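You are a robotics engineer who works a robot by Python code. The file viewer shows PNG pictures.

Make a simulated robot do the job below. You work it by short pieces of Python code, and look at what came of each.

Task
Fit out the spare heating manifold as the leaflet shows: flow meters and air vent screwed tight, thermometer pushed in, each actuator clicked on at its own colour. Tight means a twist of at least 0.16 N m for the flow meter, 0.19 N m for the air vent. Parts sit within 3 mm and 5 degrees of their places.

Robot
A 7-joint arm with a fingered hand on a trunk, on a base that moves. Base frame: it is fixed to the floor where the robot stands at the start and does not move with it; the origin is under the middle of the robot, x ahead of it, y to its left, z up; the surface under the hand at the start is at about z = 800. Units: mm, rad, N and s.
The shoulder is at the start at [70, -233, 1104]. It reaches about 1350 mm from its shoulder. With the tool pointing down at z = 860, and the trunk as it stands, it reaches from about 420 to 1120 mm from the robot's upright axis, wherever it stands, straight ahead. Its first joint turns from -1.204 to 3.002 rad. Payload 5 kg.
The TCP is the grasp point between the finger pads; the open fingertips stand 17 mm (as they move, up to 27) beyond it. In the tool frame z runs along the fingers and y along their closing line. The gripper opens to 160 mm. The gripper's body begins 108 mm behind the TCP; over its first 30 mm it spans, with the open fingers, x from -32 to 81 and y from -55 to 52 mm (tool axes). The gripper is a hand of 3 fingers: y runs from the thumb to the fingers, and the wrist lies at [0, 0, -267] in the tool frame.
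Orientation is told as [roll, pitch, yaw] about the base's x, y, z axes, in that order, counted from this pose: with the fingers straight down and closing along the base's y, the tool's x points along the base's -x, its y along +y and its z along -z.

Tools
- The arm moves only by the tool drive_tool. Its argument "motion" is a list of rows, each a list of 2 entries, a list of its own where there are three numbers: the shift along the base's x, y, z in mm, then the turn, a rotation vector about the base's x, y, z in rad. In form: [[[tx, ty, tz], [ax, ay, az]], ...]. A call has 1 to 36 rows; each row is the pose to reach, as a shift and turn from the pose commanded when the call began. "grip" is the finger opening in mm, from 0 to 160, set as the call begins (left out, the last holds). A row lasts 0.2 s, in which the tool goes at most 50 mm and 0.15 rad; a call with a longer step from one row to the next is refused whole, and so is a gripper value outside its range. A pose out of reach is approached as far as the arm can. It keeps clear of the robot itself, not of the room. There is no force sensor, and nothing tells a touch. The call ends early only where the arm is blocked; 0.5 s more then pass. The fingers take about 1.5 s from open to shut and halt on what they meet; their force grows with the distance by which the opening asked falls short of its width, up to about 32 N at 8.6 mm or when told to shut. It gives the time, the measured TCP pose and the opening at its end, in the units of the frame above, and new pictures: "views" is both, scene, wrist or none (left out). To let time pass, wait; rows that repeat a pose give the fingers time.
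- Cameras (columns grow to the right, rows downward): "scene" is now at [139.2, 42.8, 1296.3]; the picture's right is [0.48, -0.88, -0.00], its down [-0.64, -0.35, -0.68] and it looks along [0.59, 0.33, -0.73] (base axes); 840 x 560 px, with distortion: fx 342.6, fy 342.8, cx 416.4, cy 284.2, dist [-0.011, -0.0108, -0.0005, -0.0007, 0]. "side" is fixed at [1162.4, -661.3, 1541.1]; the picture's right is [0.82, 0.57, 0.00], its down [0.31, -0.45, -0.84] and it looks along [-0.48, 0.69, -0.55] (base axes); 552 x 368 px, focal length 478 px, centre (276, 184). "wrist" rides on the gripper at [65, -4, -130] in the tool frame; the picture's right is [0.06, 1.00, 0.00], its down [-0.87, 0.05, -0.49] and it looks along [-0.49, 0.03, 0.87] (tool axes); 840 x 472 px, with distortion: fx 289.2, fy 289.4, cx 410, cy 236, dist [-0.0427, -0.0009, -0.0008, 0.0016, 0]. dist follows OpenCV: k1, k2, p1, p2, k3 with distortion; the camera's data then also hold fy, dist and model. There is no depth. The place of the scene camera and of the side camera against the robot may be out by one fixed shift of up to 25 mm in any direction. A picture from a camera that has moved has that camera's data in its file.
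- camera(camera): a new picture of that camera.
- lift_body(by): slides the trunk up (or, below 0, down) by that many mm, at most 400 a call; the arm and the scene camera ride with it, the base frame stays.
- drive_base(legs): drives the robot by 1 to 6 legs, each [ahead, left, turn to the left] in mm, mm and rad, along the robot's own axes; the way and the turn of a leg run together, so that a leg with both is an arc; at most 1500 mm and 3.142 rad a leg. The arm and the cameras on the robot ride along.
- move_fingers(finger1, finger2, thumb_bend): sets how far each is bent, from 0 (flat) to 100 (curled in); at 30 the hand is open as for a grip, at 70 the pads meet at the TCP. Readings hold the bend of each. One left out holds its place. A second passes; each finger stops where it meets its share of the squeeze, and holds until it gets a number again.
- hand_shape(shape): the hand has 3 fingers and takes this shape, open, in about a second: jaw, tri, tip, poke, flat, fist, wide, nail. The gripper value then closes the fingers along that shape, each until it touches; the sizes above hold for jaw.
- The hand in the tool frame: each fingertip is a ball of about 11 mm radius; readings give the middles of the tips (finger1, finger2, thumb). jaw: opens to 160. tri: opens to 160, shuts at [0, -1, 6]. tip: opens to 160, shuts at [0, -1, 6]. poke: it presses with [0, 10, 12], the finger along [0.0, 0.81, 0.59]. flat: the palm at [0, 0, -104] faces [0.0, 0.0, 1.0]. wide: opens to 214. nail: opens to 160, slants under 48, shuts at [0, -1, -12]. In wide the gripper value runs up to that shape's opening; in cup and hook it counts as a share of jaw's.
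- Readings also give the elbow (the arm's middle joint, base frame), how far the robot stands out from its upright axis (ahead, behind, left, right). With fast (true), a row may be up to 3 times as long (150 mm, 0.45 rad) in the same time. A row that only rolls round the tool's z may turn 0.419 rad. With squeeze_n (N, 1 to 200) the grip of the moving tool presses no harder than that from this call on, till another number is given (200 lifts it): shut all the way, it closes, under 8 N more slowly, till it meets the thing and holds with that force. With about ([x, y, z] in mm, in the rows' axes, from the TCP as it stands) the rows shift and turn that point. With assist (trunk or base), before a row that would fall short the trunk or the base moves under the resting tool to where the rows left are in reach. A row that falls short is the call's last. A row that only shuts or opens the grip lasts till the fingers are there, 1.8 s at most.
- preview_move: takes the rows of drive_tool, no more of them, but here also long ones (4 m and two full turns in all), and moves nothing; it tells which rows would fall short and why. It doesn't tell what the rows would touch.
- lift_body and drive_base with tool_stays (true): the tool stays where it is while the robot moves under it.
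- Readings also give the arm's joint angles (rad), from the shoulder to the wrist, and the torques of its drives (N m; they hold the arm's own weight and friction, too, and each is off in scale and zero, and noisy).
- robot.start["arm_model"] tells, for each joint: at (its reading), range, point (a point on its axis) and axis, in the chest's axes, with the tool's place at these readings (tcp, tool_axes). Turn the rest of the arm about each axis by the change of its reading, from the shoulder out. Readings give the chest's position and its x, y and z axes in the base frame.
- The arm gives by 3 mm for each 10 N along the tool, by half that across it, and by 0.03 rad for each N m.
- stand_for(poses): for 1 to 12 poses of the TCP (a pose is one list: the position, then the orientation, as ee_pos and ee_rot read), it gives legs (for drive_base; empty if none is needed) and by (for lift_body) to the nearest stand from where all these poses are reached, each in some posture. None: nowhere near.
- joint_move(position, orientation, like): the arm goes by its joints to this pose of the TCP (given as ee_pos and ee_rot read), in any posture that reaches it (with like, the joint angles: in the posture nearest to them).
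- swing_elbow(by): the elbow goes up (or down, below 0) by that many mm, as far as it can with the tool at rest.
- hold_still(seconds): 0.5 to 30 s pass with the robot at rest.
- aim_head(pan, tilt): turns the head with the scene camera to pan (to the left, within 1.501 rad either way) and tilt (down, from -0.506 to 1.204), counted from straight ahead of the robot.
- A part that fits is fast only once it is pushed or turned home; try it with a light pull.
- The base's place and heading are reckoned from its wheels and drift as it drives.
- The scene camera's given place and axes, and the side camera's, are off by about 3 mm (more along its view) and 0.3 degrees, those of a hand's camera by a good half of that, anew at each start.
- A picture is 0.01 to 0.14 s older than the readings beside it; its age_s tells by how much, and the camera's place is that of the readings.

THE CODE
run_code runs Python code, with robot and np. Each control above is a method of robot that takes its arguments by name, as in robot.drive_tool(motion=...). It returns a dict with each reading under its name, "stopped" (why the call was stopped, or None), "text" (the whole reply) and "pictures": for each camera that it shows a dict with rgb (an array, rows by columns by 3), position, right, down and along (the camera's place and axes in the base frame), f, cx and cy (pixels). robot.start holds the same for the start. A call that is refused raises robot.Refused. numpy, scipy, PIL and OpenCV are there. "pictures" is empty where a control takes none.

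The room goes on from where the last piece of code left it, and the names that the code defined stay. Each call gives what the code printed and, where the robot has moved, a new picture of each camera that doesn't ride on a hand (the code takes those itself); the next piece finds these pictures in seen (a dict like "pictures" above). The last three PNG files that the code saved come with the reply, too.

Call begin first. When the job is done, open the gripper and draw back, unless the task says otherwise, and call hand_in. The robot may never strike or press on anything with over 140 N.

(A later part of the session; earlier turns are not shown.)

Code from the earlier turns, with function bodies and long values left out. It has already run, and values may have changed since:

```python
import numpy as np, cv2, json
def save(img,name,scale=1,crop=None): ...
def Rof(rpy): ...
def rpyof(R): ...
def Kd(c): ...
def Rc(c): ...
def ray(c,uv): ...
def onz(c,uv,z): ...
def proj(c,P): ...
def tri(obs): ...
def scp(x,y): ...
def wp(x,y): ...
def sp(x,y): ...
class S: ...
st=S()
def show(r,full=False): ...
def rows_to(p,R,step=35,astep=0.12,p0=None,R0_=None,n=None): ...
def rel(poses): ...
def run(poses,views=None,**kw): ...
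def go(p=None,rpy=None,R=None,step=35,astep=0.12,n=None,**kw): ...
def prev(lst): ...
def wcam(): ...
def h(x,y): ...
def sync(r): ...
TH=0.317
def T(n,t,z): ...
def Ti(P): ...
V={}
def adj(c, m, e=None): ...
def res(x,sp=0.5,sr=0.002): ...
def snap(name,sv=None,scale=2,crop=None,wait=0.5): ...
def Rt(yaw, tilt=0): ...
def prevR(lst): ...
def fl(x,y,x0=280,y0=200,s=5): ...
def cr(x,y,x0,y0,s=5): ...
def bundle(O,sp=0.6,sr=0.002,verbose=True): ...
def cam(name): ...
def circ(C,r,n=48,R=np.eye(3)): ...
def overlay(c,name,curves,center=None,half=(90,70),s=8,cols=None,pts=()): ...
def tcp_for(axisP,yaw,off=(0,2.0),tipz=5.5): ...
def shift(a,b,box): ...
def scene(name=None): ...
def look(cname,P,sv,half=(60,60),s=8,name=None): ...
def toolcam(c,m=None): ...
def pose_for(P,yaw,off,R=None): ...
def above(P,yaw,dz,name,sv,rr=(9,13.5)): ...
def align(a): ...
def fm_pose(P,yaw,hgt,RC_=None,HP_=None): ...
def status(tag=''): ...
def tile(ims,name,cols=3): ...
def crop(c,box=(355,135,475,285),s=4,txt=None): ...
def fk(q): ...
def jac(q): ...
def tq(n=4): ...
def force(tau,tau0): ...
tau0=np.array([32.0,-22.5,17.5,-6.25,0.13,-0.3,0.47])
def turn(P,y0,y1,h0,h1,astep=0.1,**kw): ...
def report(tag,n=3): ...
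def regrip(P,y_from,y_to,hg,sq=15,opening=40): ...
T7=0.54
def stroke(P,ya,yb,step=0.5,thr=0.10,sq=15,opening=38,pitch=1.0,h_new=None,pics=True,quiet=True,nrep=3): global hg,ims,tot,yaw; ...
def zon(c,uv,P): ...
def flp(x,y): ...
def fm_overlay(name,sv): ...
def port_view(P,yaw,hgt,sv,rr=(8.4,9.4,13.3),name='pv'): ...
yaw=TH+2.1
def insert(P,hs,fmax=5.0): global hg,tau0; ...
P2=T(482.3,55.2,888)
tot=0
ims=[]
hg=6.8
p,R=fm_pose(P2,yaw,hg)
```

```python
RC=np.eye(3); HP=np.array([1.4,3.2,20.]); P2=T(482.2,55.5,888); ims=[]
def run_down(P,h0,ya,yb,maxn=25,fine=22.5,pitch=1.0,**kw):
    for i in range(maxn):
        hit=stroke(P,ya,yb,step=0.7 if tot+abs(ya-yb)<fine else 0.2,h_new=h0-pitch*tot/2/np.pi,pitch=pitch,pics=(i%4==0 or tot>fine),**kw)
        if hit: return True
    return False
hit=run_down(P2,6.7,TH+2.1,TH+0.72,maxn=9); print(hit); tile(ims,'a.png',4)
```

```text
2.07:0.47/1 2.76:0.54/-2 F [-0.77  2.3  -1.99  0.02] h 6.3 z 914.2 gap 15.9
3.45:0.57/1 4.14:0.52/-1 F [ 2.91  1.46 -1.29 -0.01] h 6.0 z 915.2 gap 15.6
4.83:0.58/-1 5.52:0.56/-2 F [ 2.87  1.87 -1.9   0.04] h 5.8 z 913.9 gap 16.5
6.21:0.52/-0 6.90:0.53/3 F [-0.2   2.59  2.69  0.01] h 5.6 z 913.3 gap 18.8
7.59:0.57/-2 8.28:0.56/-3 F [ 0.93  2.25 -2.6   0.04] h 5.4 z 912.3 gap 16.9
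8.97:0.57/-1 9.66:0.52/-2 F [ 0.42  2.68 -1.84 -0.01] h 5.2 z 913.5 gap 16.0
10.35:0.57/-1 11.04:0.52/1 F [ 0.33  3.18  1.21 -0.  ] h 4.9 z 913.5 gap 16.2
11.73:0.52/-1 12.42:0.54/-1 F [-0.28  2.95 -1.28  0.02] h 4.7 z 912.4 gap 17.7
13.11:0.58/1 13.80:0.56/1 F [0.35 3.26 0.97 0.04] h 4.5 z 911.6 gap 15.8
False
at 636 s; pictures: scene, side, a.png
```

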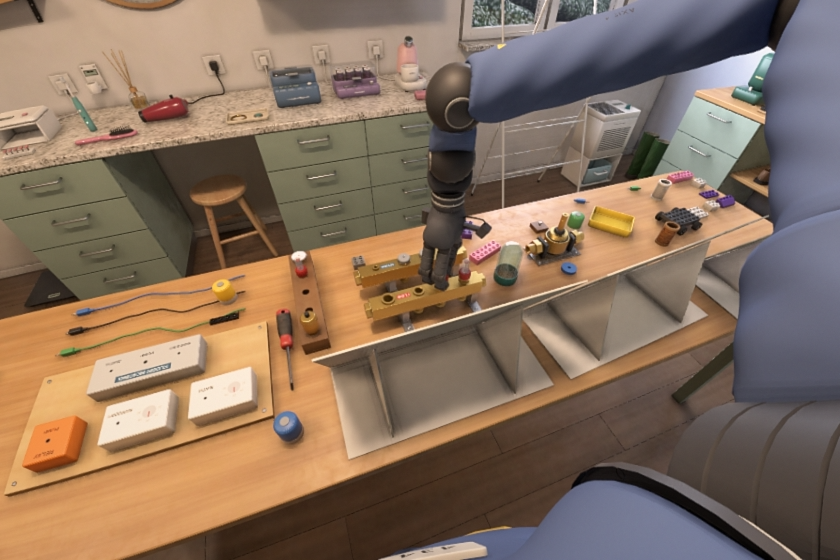

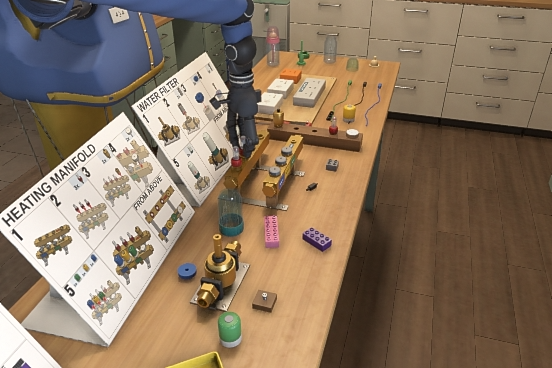

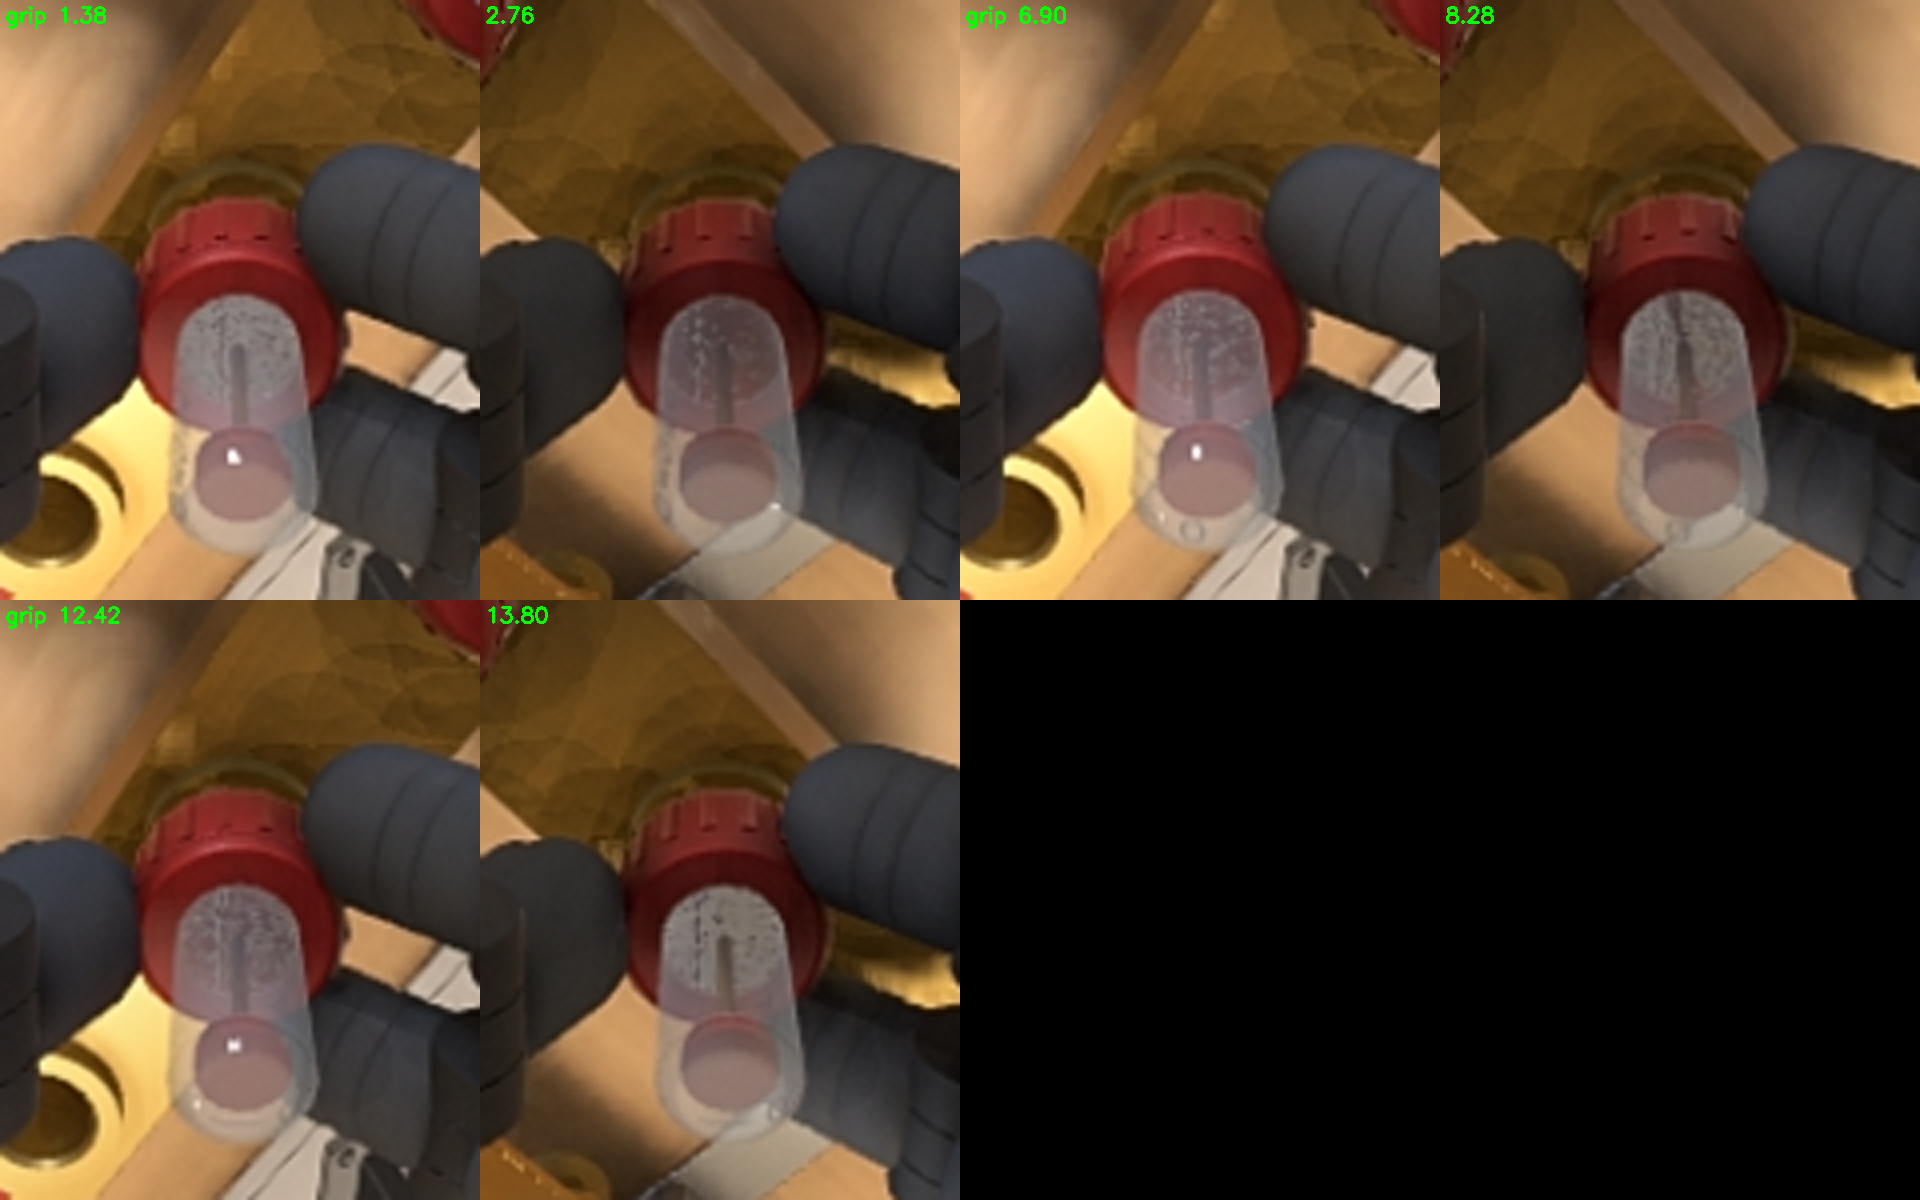

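```python
ims=[]
hit=run_down(P2,6.7,TH+2.1,TH+0.72,maxn=11,pitch=1.2); print(hit); tile(ims,'a.png',4)
```

```text
14.49:0.52/-0 15.18:0.50/2 F [-0.47 -1.66  1.62 -0.03] h 3.8 z 910.9 gap 15.7
15.87:0.55/-2 16.56:0.58/-1 F [ 1.11  5.47 -1.29  0.05] h 3.5 z 911.5 gap 17.0
17.25:0.56/-1 17.94:0.47/-2 F [ 1.07  1.44 -1.71 -0.05] h 3.3 z 911.8 gap 16.7
18.63:0.56/-1 19.32:0.53/-1 F [-0.41  3.51 -0.92  0.  ] h 3.0 z 910.7 gap 18.0
20.01:0.49/-2 20.70:0.51/0 F [ 2.12  2.24  0.43 -0.01] h 2.7 z 911.2 gap 16.9
21.39:0.62/-1 22.08:0.60/-1 F [ 0.34  3.48 -0.68  0.08] h 2.5 z 911.6 gap 14.9
22.28:0.52/-4 22.47:0.50/-1 22.67:0.52/-4 22.87:0.56/-1 23.07:0.56/-2 23.26:0.54/-1 23.46:0.48/-1 F [-0.78  2.01 -1.18 -0.05] h 2.2 z 912.1 gap 15.2
23.66:0.61/-1 23.85:0.48/-1 24.05:0.58/-2 24.25:0.60/-1 24.45:0.59/-1 24.64:0.47/-2 24.84:0.51/-2 F [-0.66  1.31 -1.9  -0.01] h 2.0 z 912.0 gap 17.0
25.04:0.49/1 25.23:0.57/-2 25.43:0.64/-1 25.63:0.70/-1 (again 0.733) F [-0.34  0.36 -0.97  0.18] h 1.8
True
at 769 s; pictures: scene, side, a.png
```

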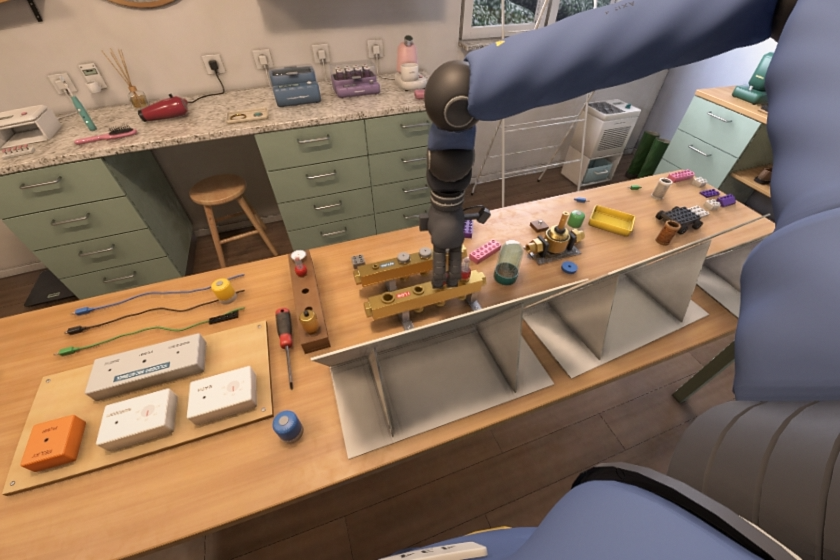

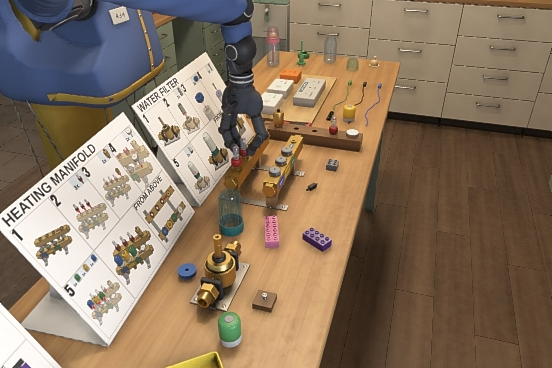

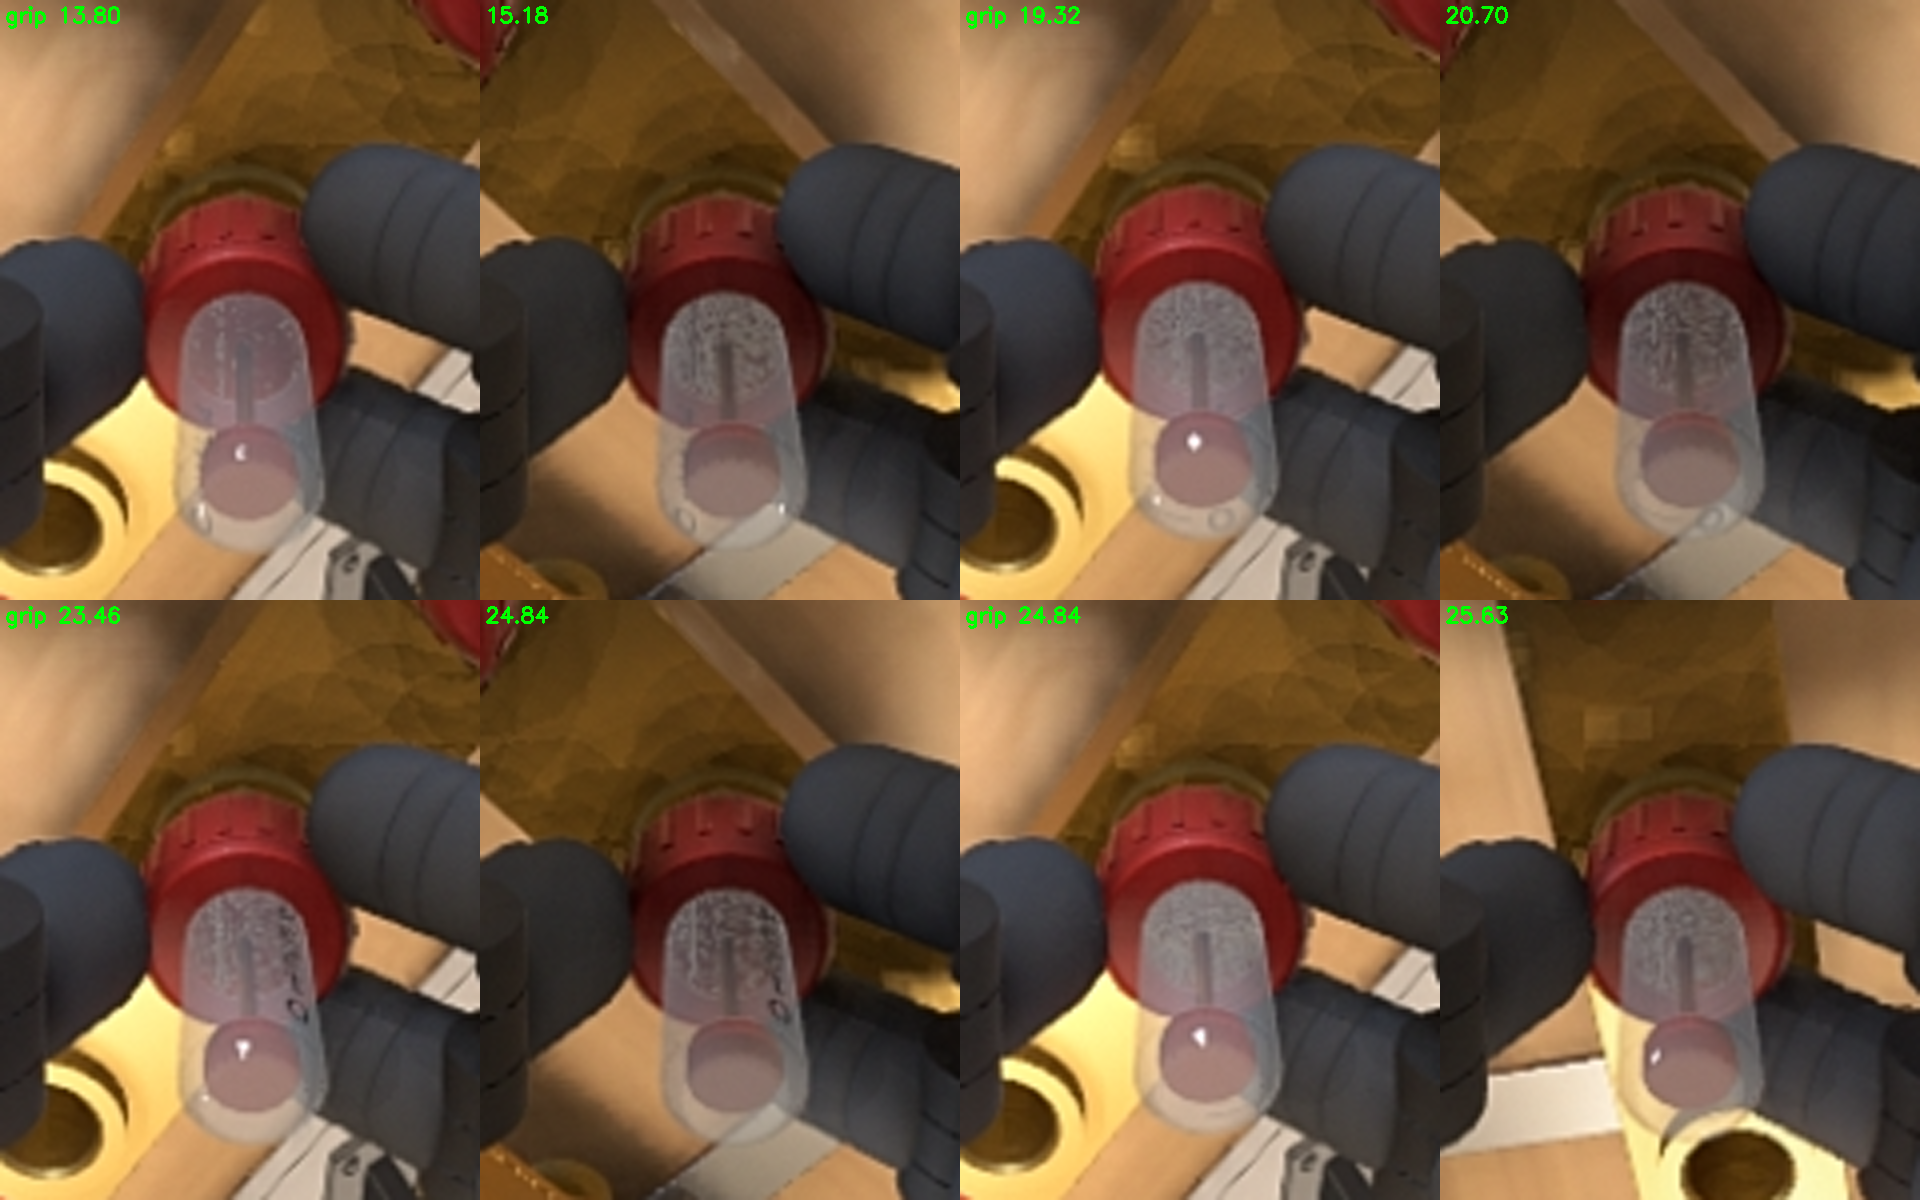

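```python
def tighten(P,target,ymin,d=0.07):
    global yaw,tot
    while yaw-d>=ymin:
        m,_=tq(10); print('tot %.2f twist %.3f'%(tot,m[6]-T7),'F',force(m,tau0))
        if m[6]-T7>=target: return m
        turn(P,yaw,yaw-d,hg,hg); yaw-=d; tot+=d
    m,_=tq(10); print('end tot %.2f twist %.3f'%(tot,m[6]-T7)); return m
T7=0.535
m=tighten(P2,0.265,TH+0.72)
ims=[crop(snap('x'))]
m,_=tq(12); go(grip=40); m0_,_=tq(12); print('twist',m[6]-m0_[6],m0_[6]); ims.append(crop(snap('x'))); tile(ims,'a.png',2)
```

```text
tot 25.63 twist 0.203 F [-0.43 -0.04 -0.4   0.22]
tot 25.70 twist 0.223 F [-1.39 -2.5   1.04  0.24]
tot 25.77 twist 0.252 F [-1.35 -2.68 -1.37  0.26]
tot 25.84 twist 0.280 F [-2.02 -2.43 -1.54  0.29]
twist 0.3483333333333333 0.5108333333333333
at 806 s; pictures: scene, side, a.png
```

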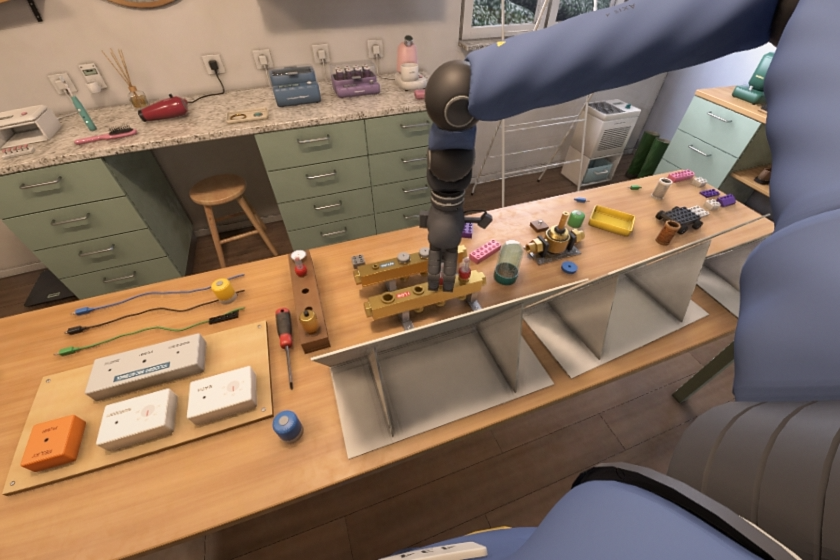

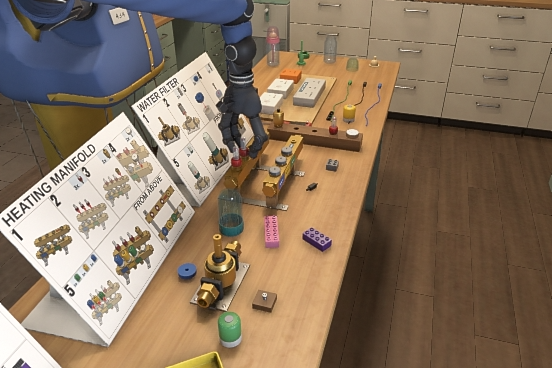

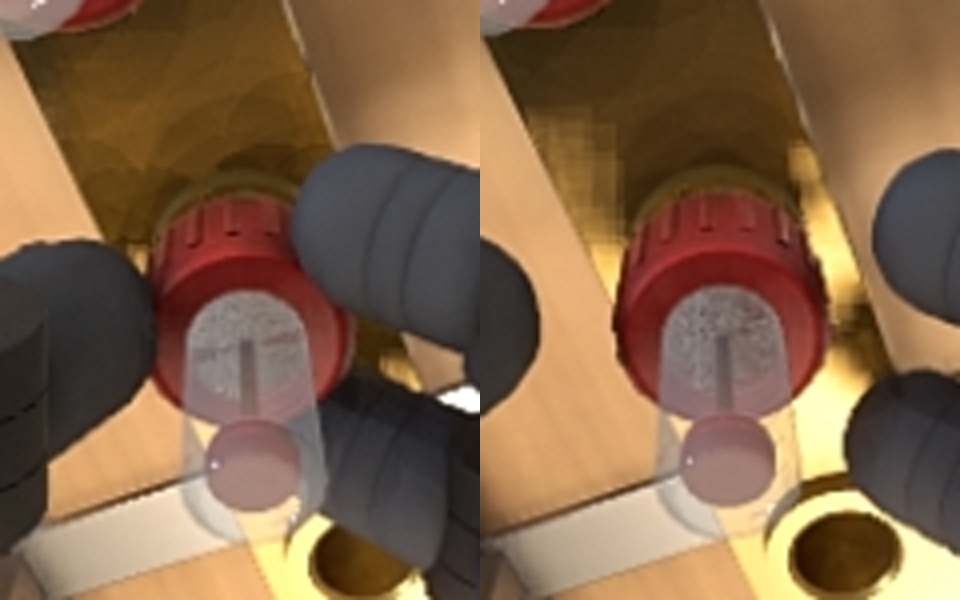

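```python
r=go(st.p+[0,0,100],step=15,grip=44)
RC=np.eye(3); HP=np.array([1.4,3.2,20.])
R3=T(671.9,349.4,840.5)
p,R=fm_pose(R3,TH,150); r=go(p,R=R)
p,R=fm_pose(R3,TH,20); r=go(p,R=R,step=20); p,R=fm_pose(R3,TH,0); r=go(p,R=R,step=5); snap('g'); status()
fm_overlay('g','a.png')
```

```text
err [ 0.12 -0.49  1.8 ] rot err [0. 3. 6.] z 862.3 gap 43.8 tq [51.07, -6.72, 17.61, -7.53, 0.29, -0.17, 0.51]
a.png origin 334 152 scale 6
at 815 s; pictures: scene, side, a.png
```

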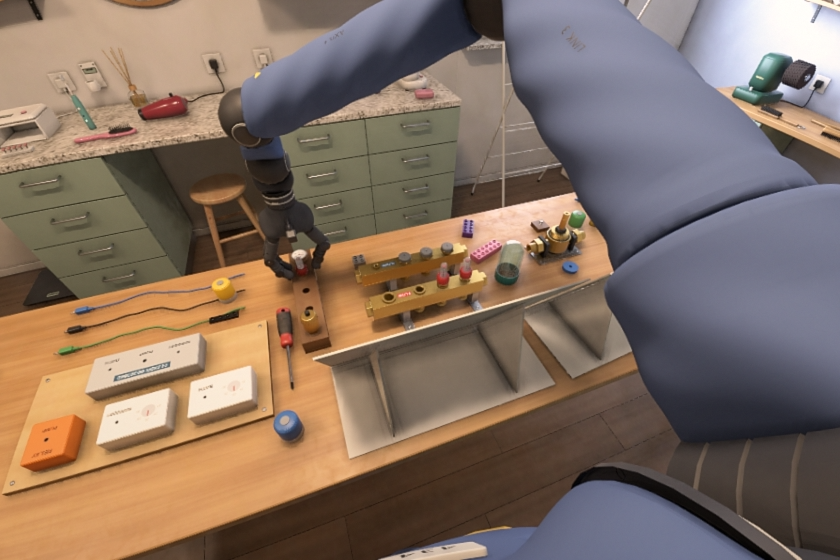

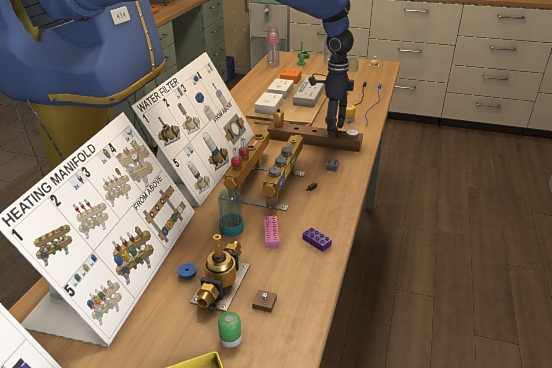

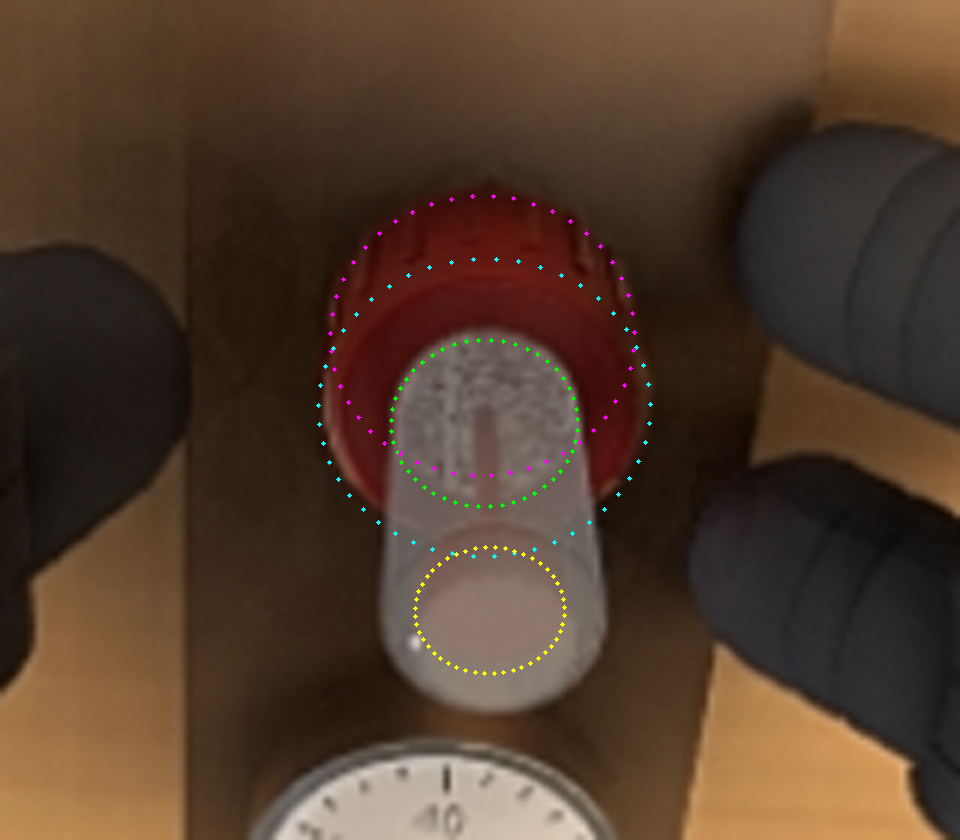

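```python
go(st.p+T(-0.4,0,-0.7)); go(grip=0,squeeze_n=15); status()
go(st.p+[0,0,12],step=3); go(st.p+[0,0,50],step=8); snap('g6'); status()
fm_overlay('g6','a.png')
go(st.p+[0,0,80],step=20)
P3=T(482.8,110.3,888)
p,R=fm_pose(P3,TH+2.1,112); go(p,R=R)
port_view(P3,TH+0.75,60,'c.png')
port_view(P3,TH+2.1,60,'b.png')
```

```text
err [1.52 0.97 2.3 ] rot err [1. 0. 3.] z 862.1 gap 17.3 tq [50.92, -6.68, 18.05, -8.13, 0.26, -0.31, 0.55]
 err [ 1.28 -1.37  2.4 ] rot err [1. 3. 6.] z 924.2 gap 16.8 tq [49.91, -6.65, 18.36, -8.9, 0.26, -0.19, 0.55]
a.png origin 334 152 scale 6
 err [ 1.42 -0.34  2.8 ] rot err [1. 3. 8.] z 970.8 gap 16.6 tq [35.45, -17.71, 16.88, -7.47, 0.13, -0.21, 0.46]
c.png origin 352 126 scale 8
 err [ 0.91 -0.01  1.1 ] rot err [ 5. -0.  4.] z 969.1 gap 16.6 tq [34.67, -18.28, 16.62, -8.23, 0.21, -0.25, 0.52]
b.png origin 352 126 scale 8
at 832 s; pictures: scene, side, a.png, c.png, b.png
```

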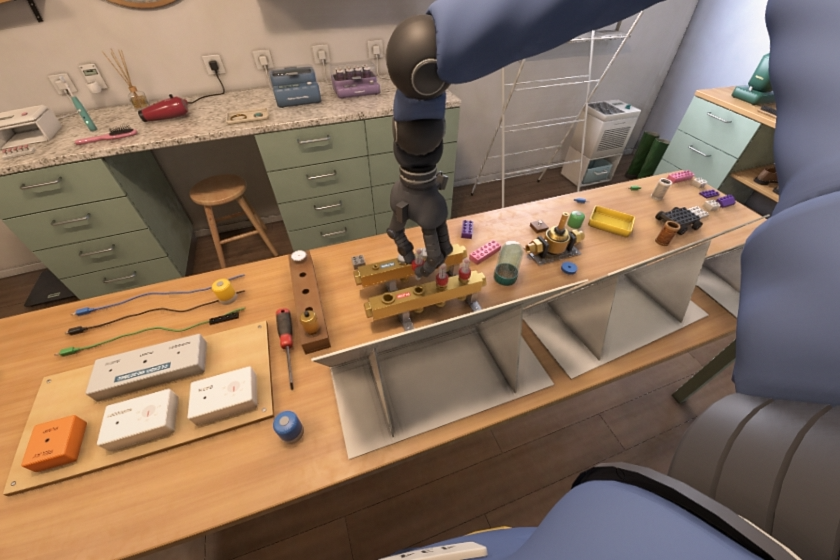

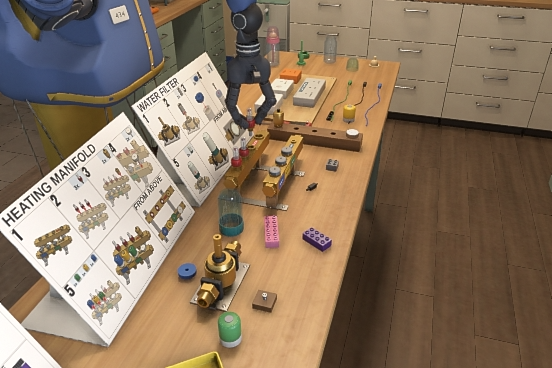

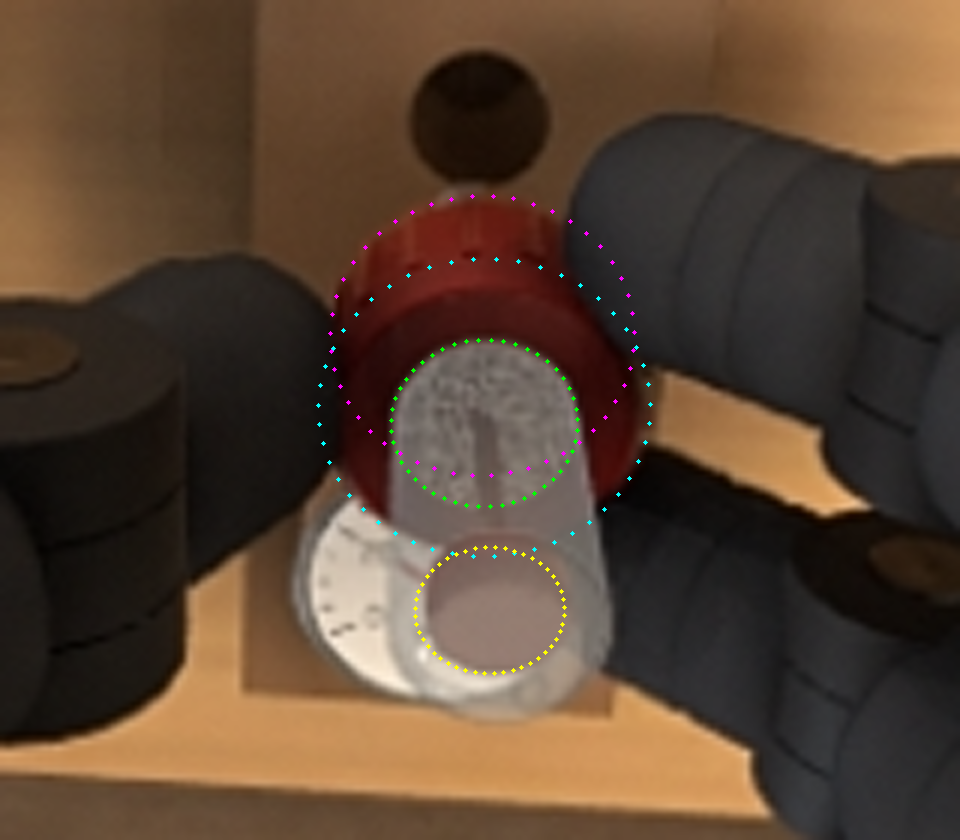

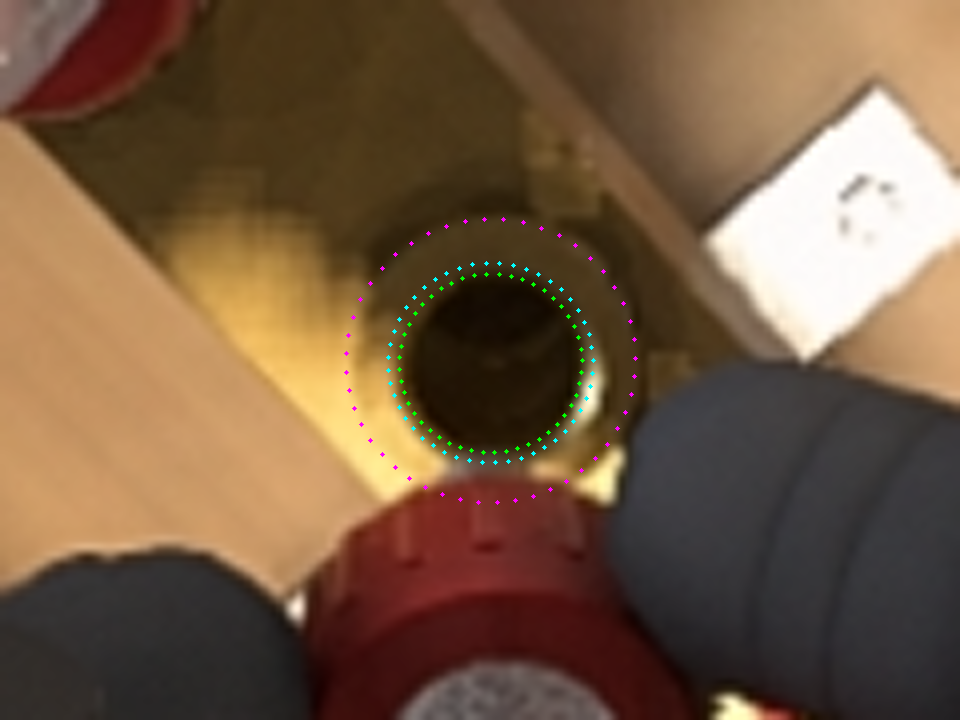

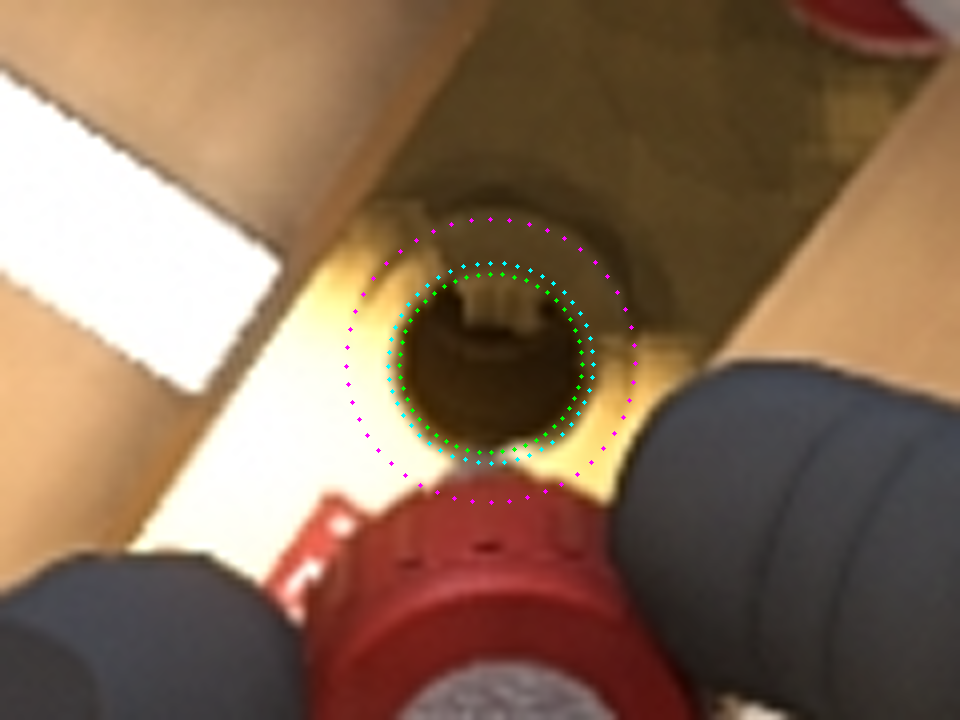

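```python
P3=T(482.7,110.1,888); RC=align([0,-0.02,1]); HP=np.array([1.4,2.8,20.]); yaw=TH+2.1
p,R=fm_pose(P3,yaw,60); go(p,R=R)
ims=insert(P3,(32,24,16,11,8,6,4.5,3.5))
if hg<=6:
    tot=0
    hit=stroke(P3,None,TH+0.72,step=0.35)
    for hh in (6.0,7.5,9.0):
        p,R=fm_pose(P3,yaw,hh); go(p,R=R); report('pull %.1f'%hh)
    hg=6.5; p,R=fm_pose(P3,yaw,hg); go(p,R=R); report('neutral')
tile(ims,'a.png',4)
```

```text
h 32 z err 2.4 F [-0. -0. -0. -0.]
h 24 z err 2.9 F [ 0.03  0.01 -0.26 -0.03]
h 16 z err 2.4 F [ 0.04 -0.12 -0.05  0.02]
h 11 z err 0.1 F [-0.06 -0.02 -0.29  0.02]
h 8 z err 1.6 F [ 0.02 -0.04 -0.17 -0.03]
h 6 z err 1.8 F [ 0.31  2.27 -1.74  0.01]
h 4.5 z err 3.0 F [1.95 1.55 3.12 0.02]
h 3.5 z err 3.8 F [-0.2   2.28  6.59 -0.03]
0.35:0.52/6 0.69:0.49/4 1.04:0.55/4 1.38:0.62/5 F [-1.9   1.7   4.81  0.07] h 3.3 z 914.5 gap 17.7
pull 6.0 z 914.8 err [-0.08  1.34  0.86] rot [ 3. -2.  1.] gap 17.1 F [-2.38 -0.18 -0.72 -0.02] t7 0.52 q7 0.641
pull 7.5 z 915.2 err [ 0.49  0.83 -0.24] rot [ 1. -1.  1.] gap 16.5 F [-2.35 -0.05 -4.6   0.01] t7 0.55 q7 0.641
pull 9.0 z 915.4 err [ 0.43  0.64 -1.54] rot [ 1. -1.  1.] gap 16.3 F [-0.66  2.49 -5.88  0.02] t7 0.55 q7 0.642
neutral z 915.1 err [0.68 0.45 0.66] rot [4. 0. 1.] gap 16.2 F [-3.28  3.52 -1.65 -0.03] t7 0.51 q7 0.639
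at 877 s; pictures: scene, side, a.png
```

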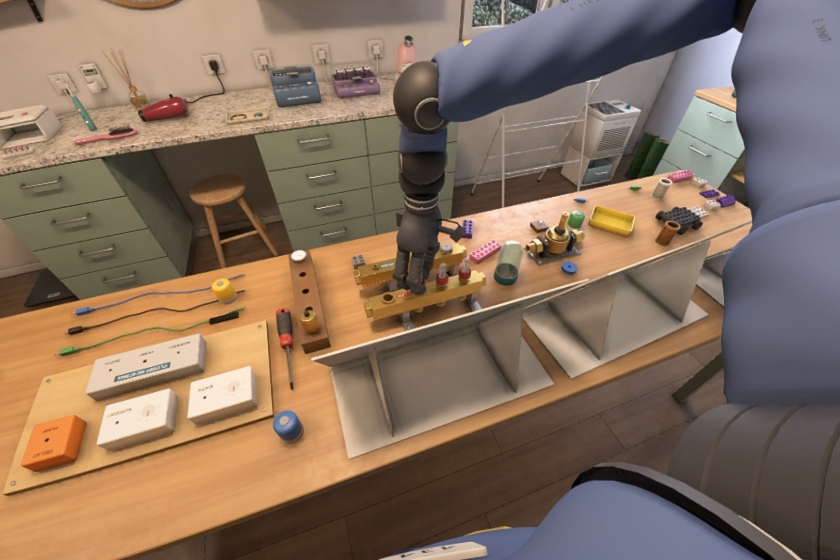

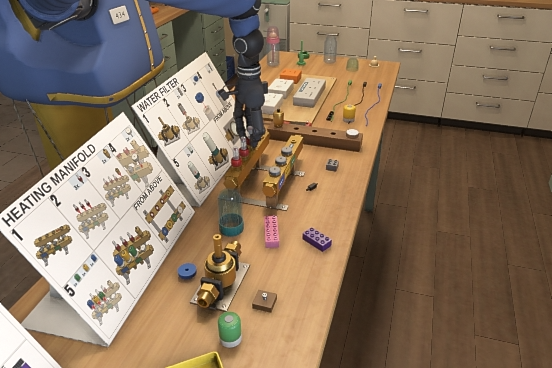

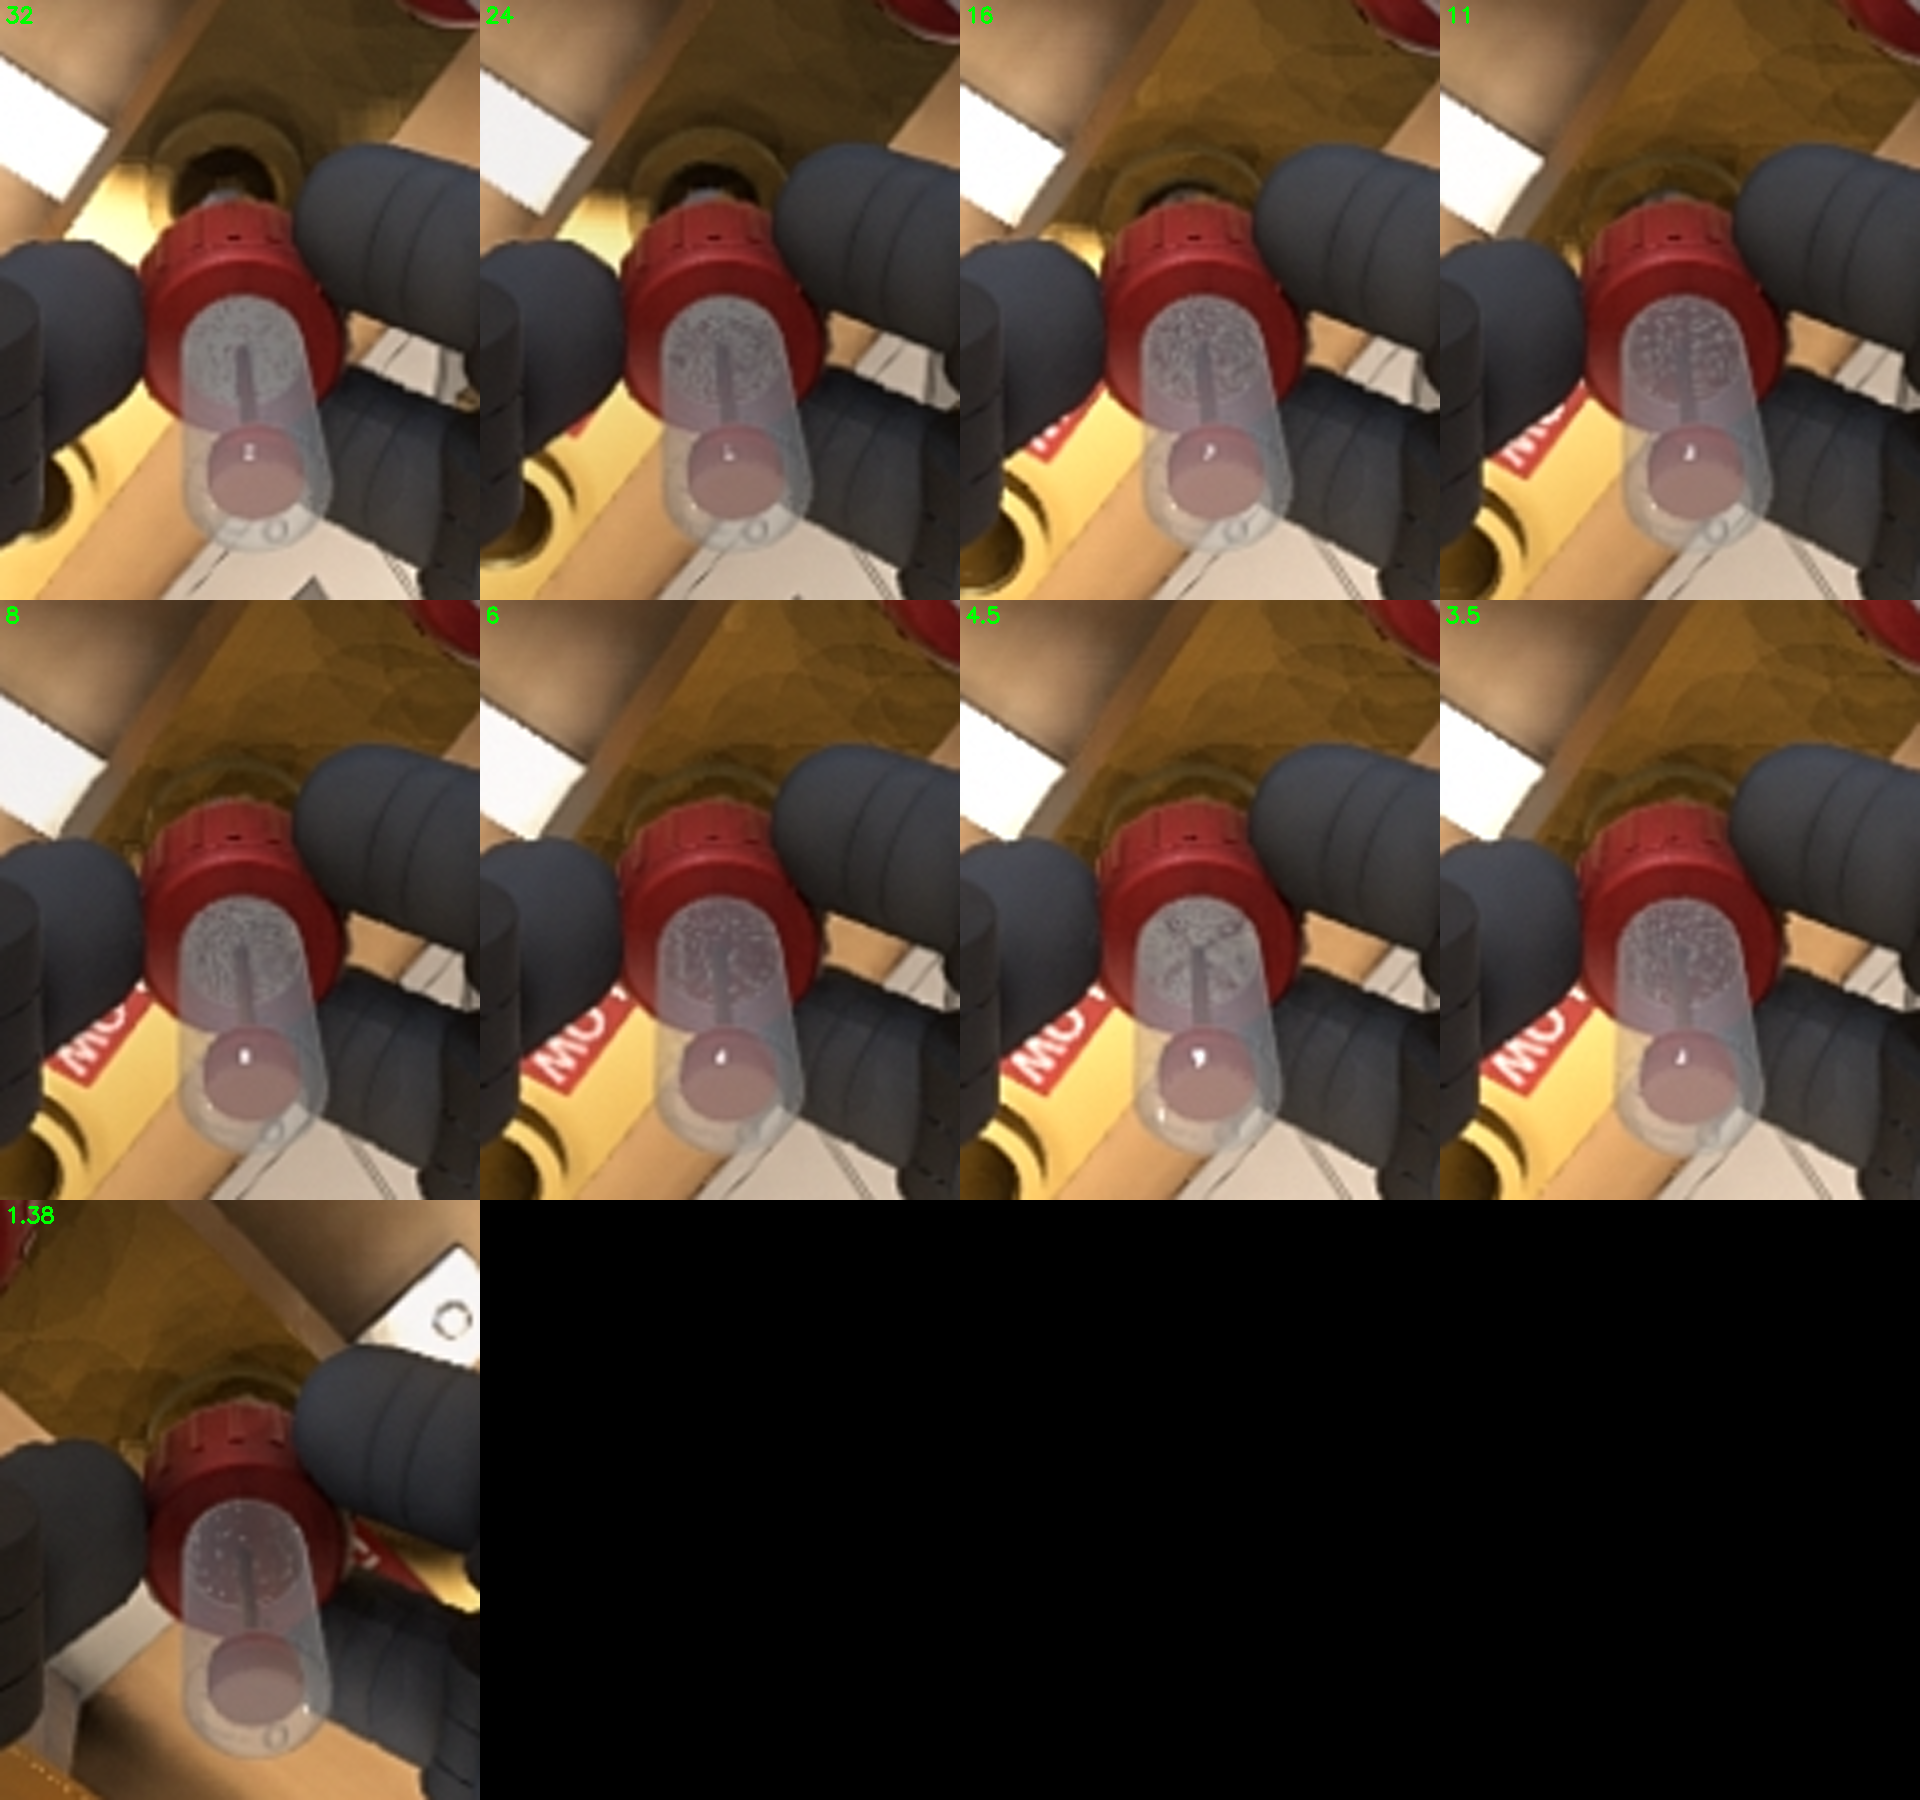

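```python
RC=np.eye(3); HP=np.array([1.4,3.2,20.]); P3=T(482.6,110.5,888); ims=[]
hg=6.0; 
hit=run_down(P3,6.2,TH+2.1,TH+0.72,maxn=20,pitch=1.2,fine=24); print(hit); tile(ims,'a.png',4)
```

```text
2.07:0.52/-1 2.76:0.57/-2 F [-0.13  4.1  -1.66  0.03] h 5.7 z 915.9 gap 14.5
3.45:0.57/-2 4.14:0.51/-0 F [ 0.24  4.3  -0.44 -0.03] h 5.4 z 914.3 gap 15.9
4.83:0.51/0 5.52:0.52/-2 F [-0.97  2.38 -2.02 -0.03] h 5.1 z 914.5 gap 15.4
6.21:0.60/-1 6.90:0.55/-2 F [-0.54  1.98 -2.22  0.01] h 4.9 z 914.3 gap 16.5
7.59:0.58/0 8.28:0.51/-1 F [-1.37  0.31 -0.82 -0.03] h 4.6 z 914.0 gap 15.4
8.97:0.53/-1 9.66:0.58/-2 F [-1.52  0.11 -2.16  0.04] h 4.4 z 913.6 gap 15.6
10.35:0.58/-2 11.04:0.55/-1 F [-1.87  1.72 -1.06  0.01] h 4.1 z 914.4 gap 16.1
11.73:0.54/1 12.42:0.54/1 F [ 2.3   2.57  1.13 -0.  ] h 3.8 z 914.3 gap 17.4
13.11:0.51/-1 13.80:0.48/2 F [-0.22  3.57  1.94 -0.06] h 3.6 z 913.2 gap 16.9
14.49:0.51/-2 15.18:0.48/-3 F [-1.89 -0.09 -2.68 -0.06] h 3.3 z 912.2 gap 15.9
15.87:0.57/-1 16.56:0.52/-3 F [-0.91  1.31 -2.64 -0.02] h 3.0 z 913.3 gap 16.4
17.25:0.53/-1 17.94:0.52/-2 F [-0.54  2.41 -1.63 -0.02] h 2.8 z 912.9 gap 14.8
18.63:0.49/-2 19.32:0.56/-2 F [ 0.05  3.28 -1.52  0.01] h 2.5 z 912.6 gap 16.1
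20.01:0.55/-2 20.70:0.52/-2 F [ 0.12  1.25 -2.16 -0.02] h 2.2 z 912.2 gap 17.9
21.39:0.56/-2 22.08:0.54/1 F [-1.49  3.36  1.25 -0.01] h 2.0 z 911.8 gap 16.6
22.77:0.55/-2 23.46:0.58/-1 F [-1.02  2.65 -1.4   0.03] h 1.7 z 913.7 gap 18.6
23.66:0.57/1 23.85:0.55/2 24.05:0.52/2 24.25:0.59/2 24.45:0.60/2 24.64:0.60/2 24.84:0.49/1 F [ 3.98  2.98  0.9  -0.05] h 1.5 z 911.9 gap 16.0
25.04:0.57/-2 25.23:0.62/-2 25.43:0.81/-2 (again 0.775) F [ 0.56  2.4  -1.93  0.27] h 1.3
True
at 1108 s; pictures: scene, side, a.png
```

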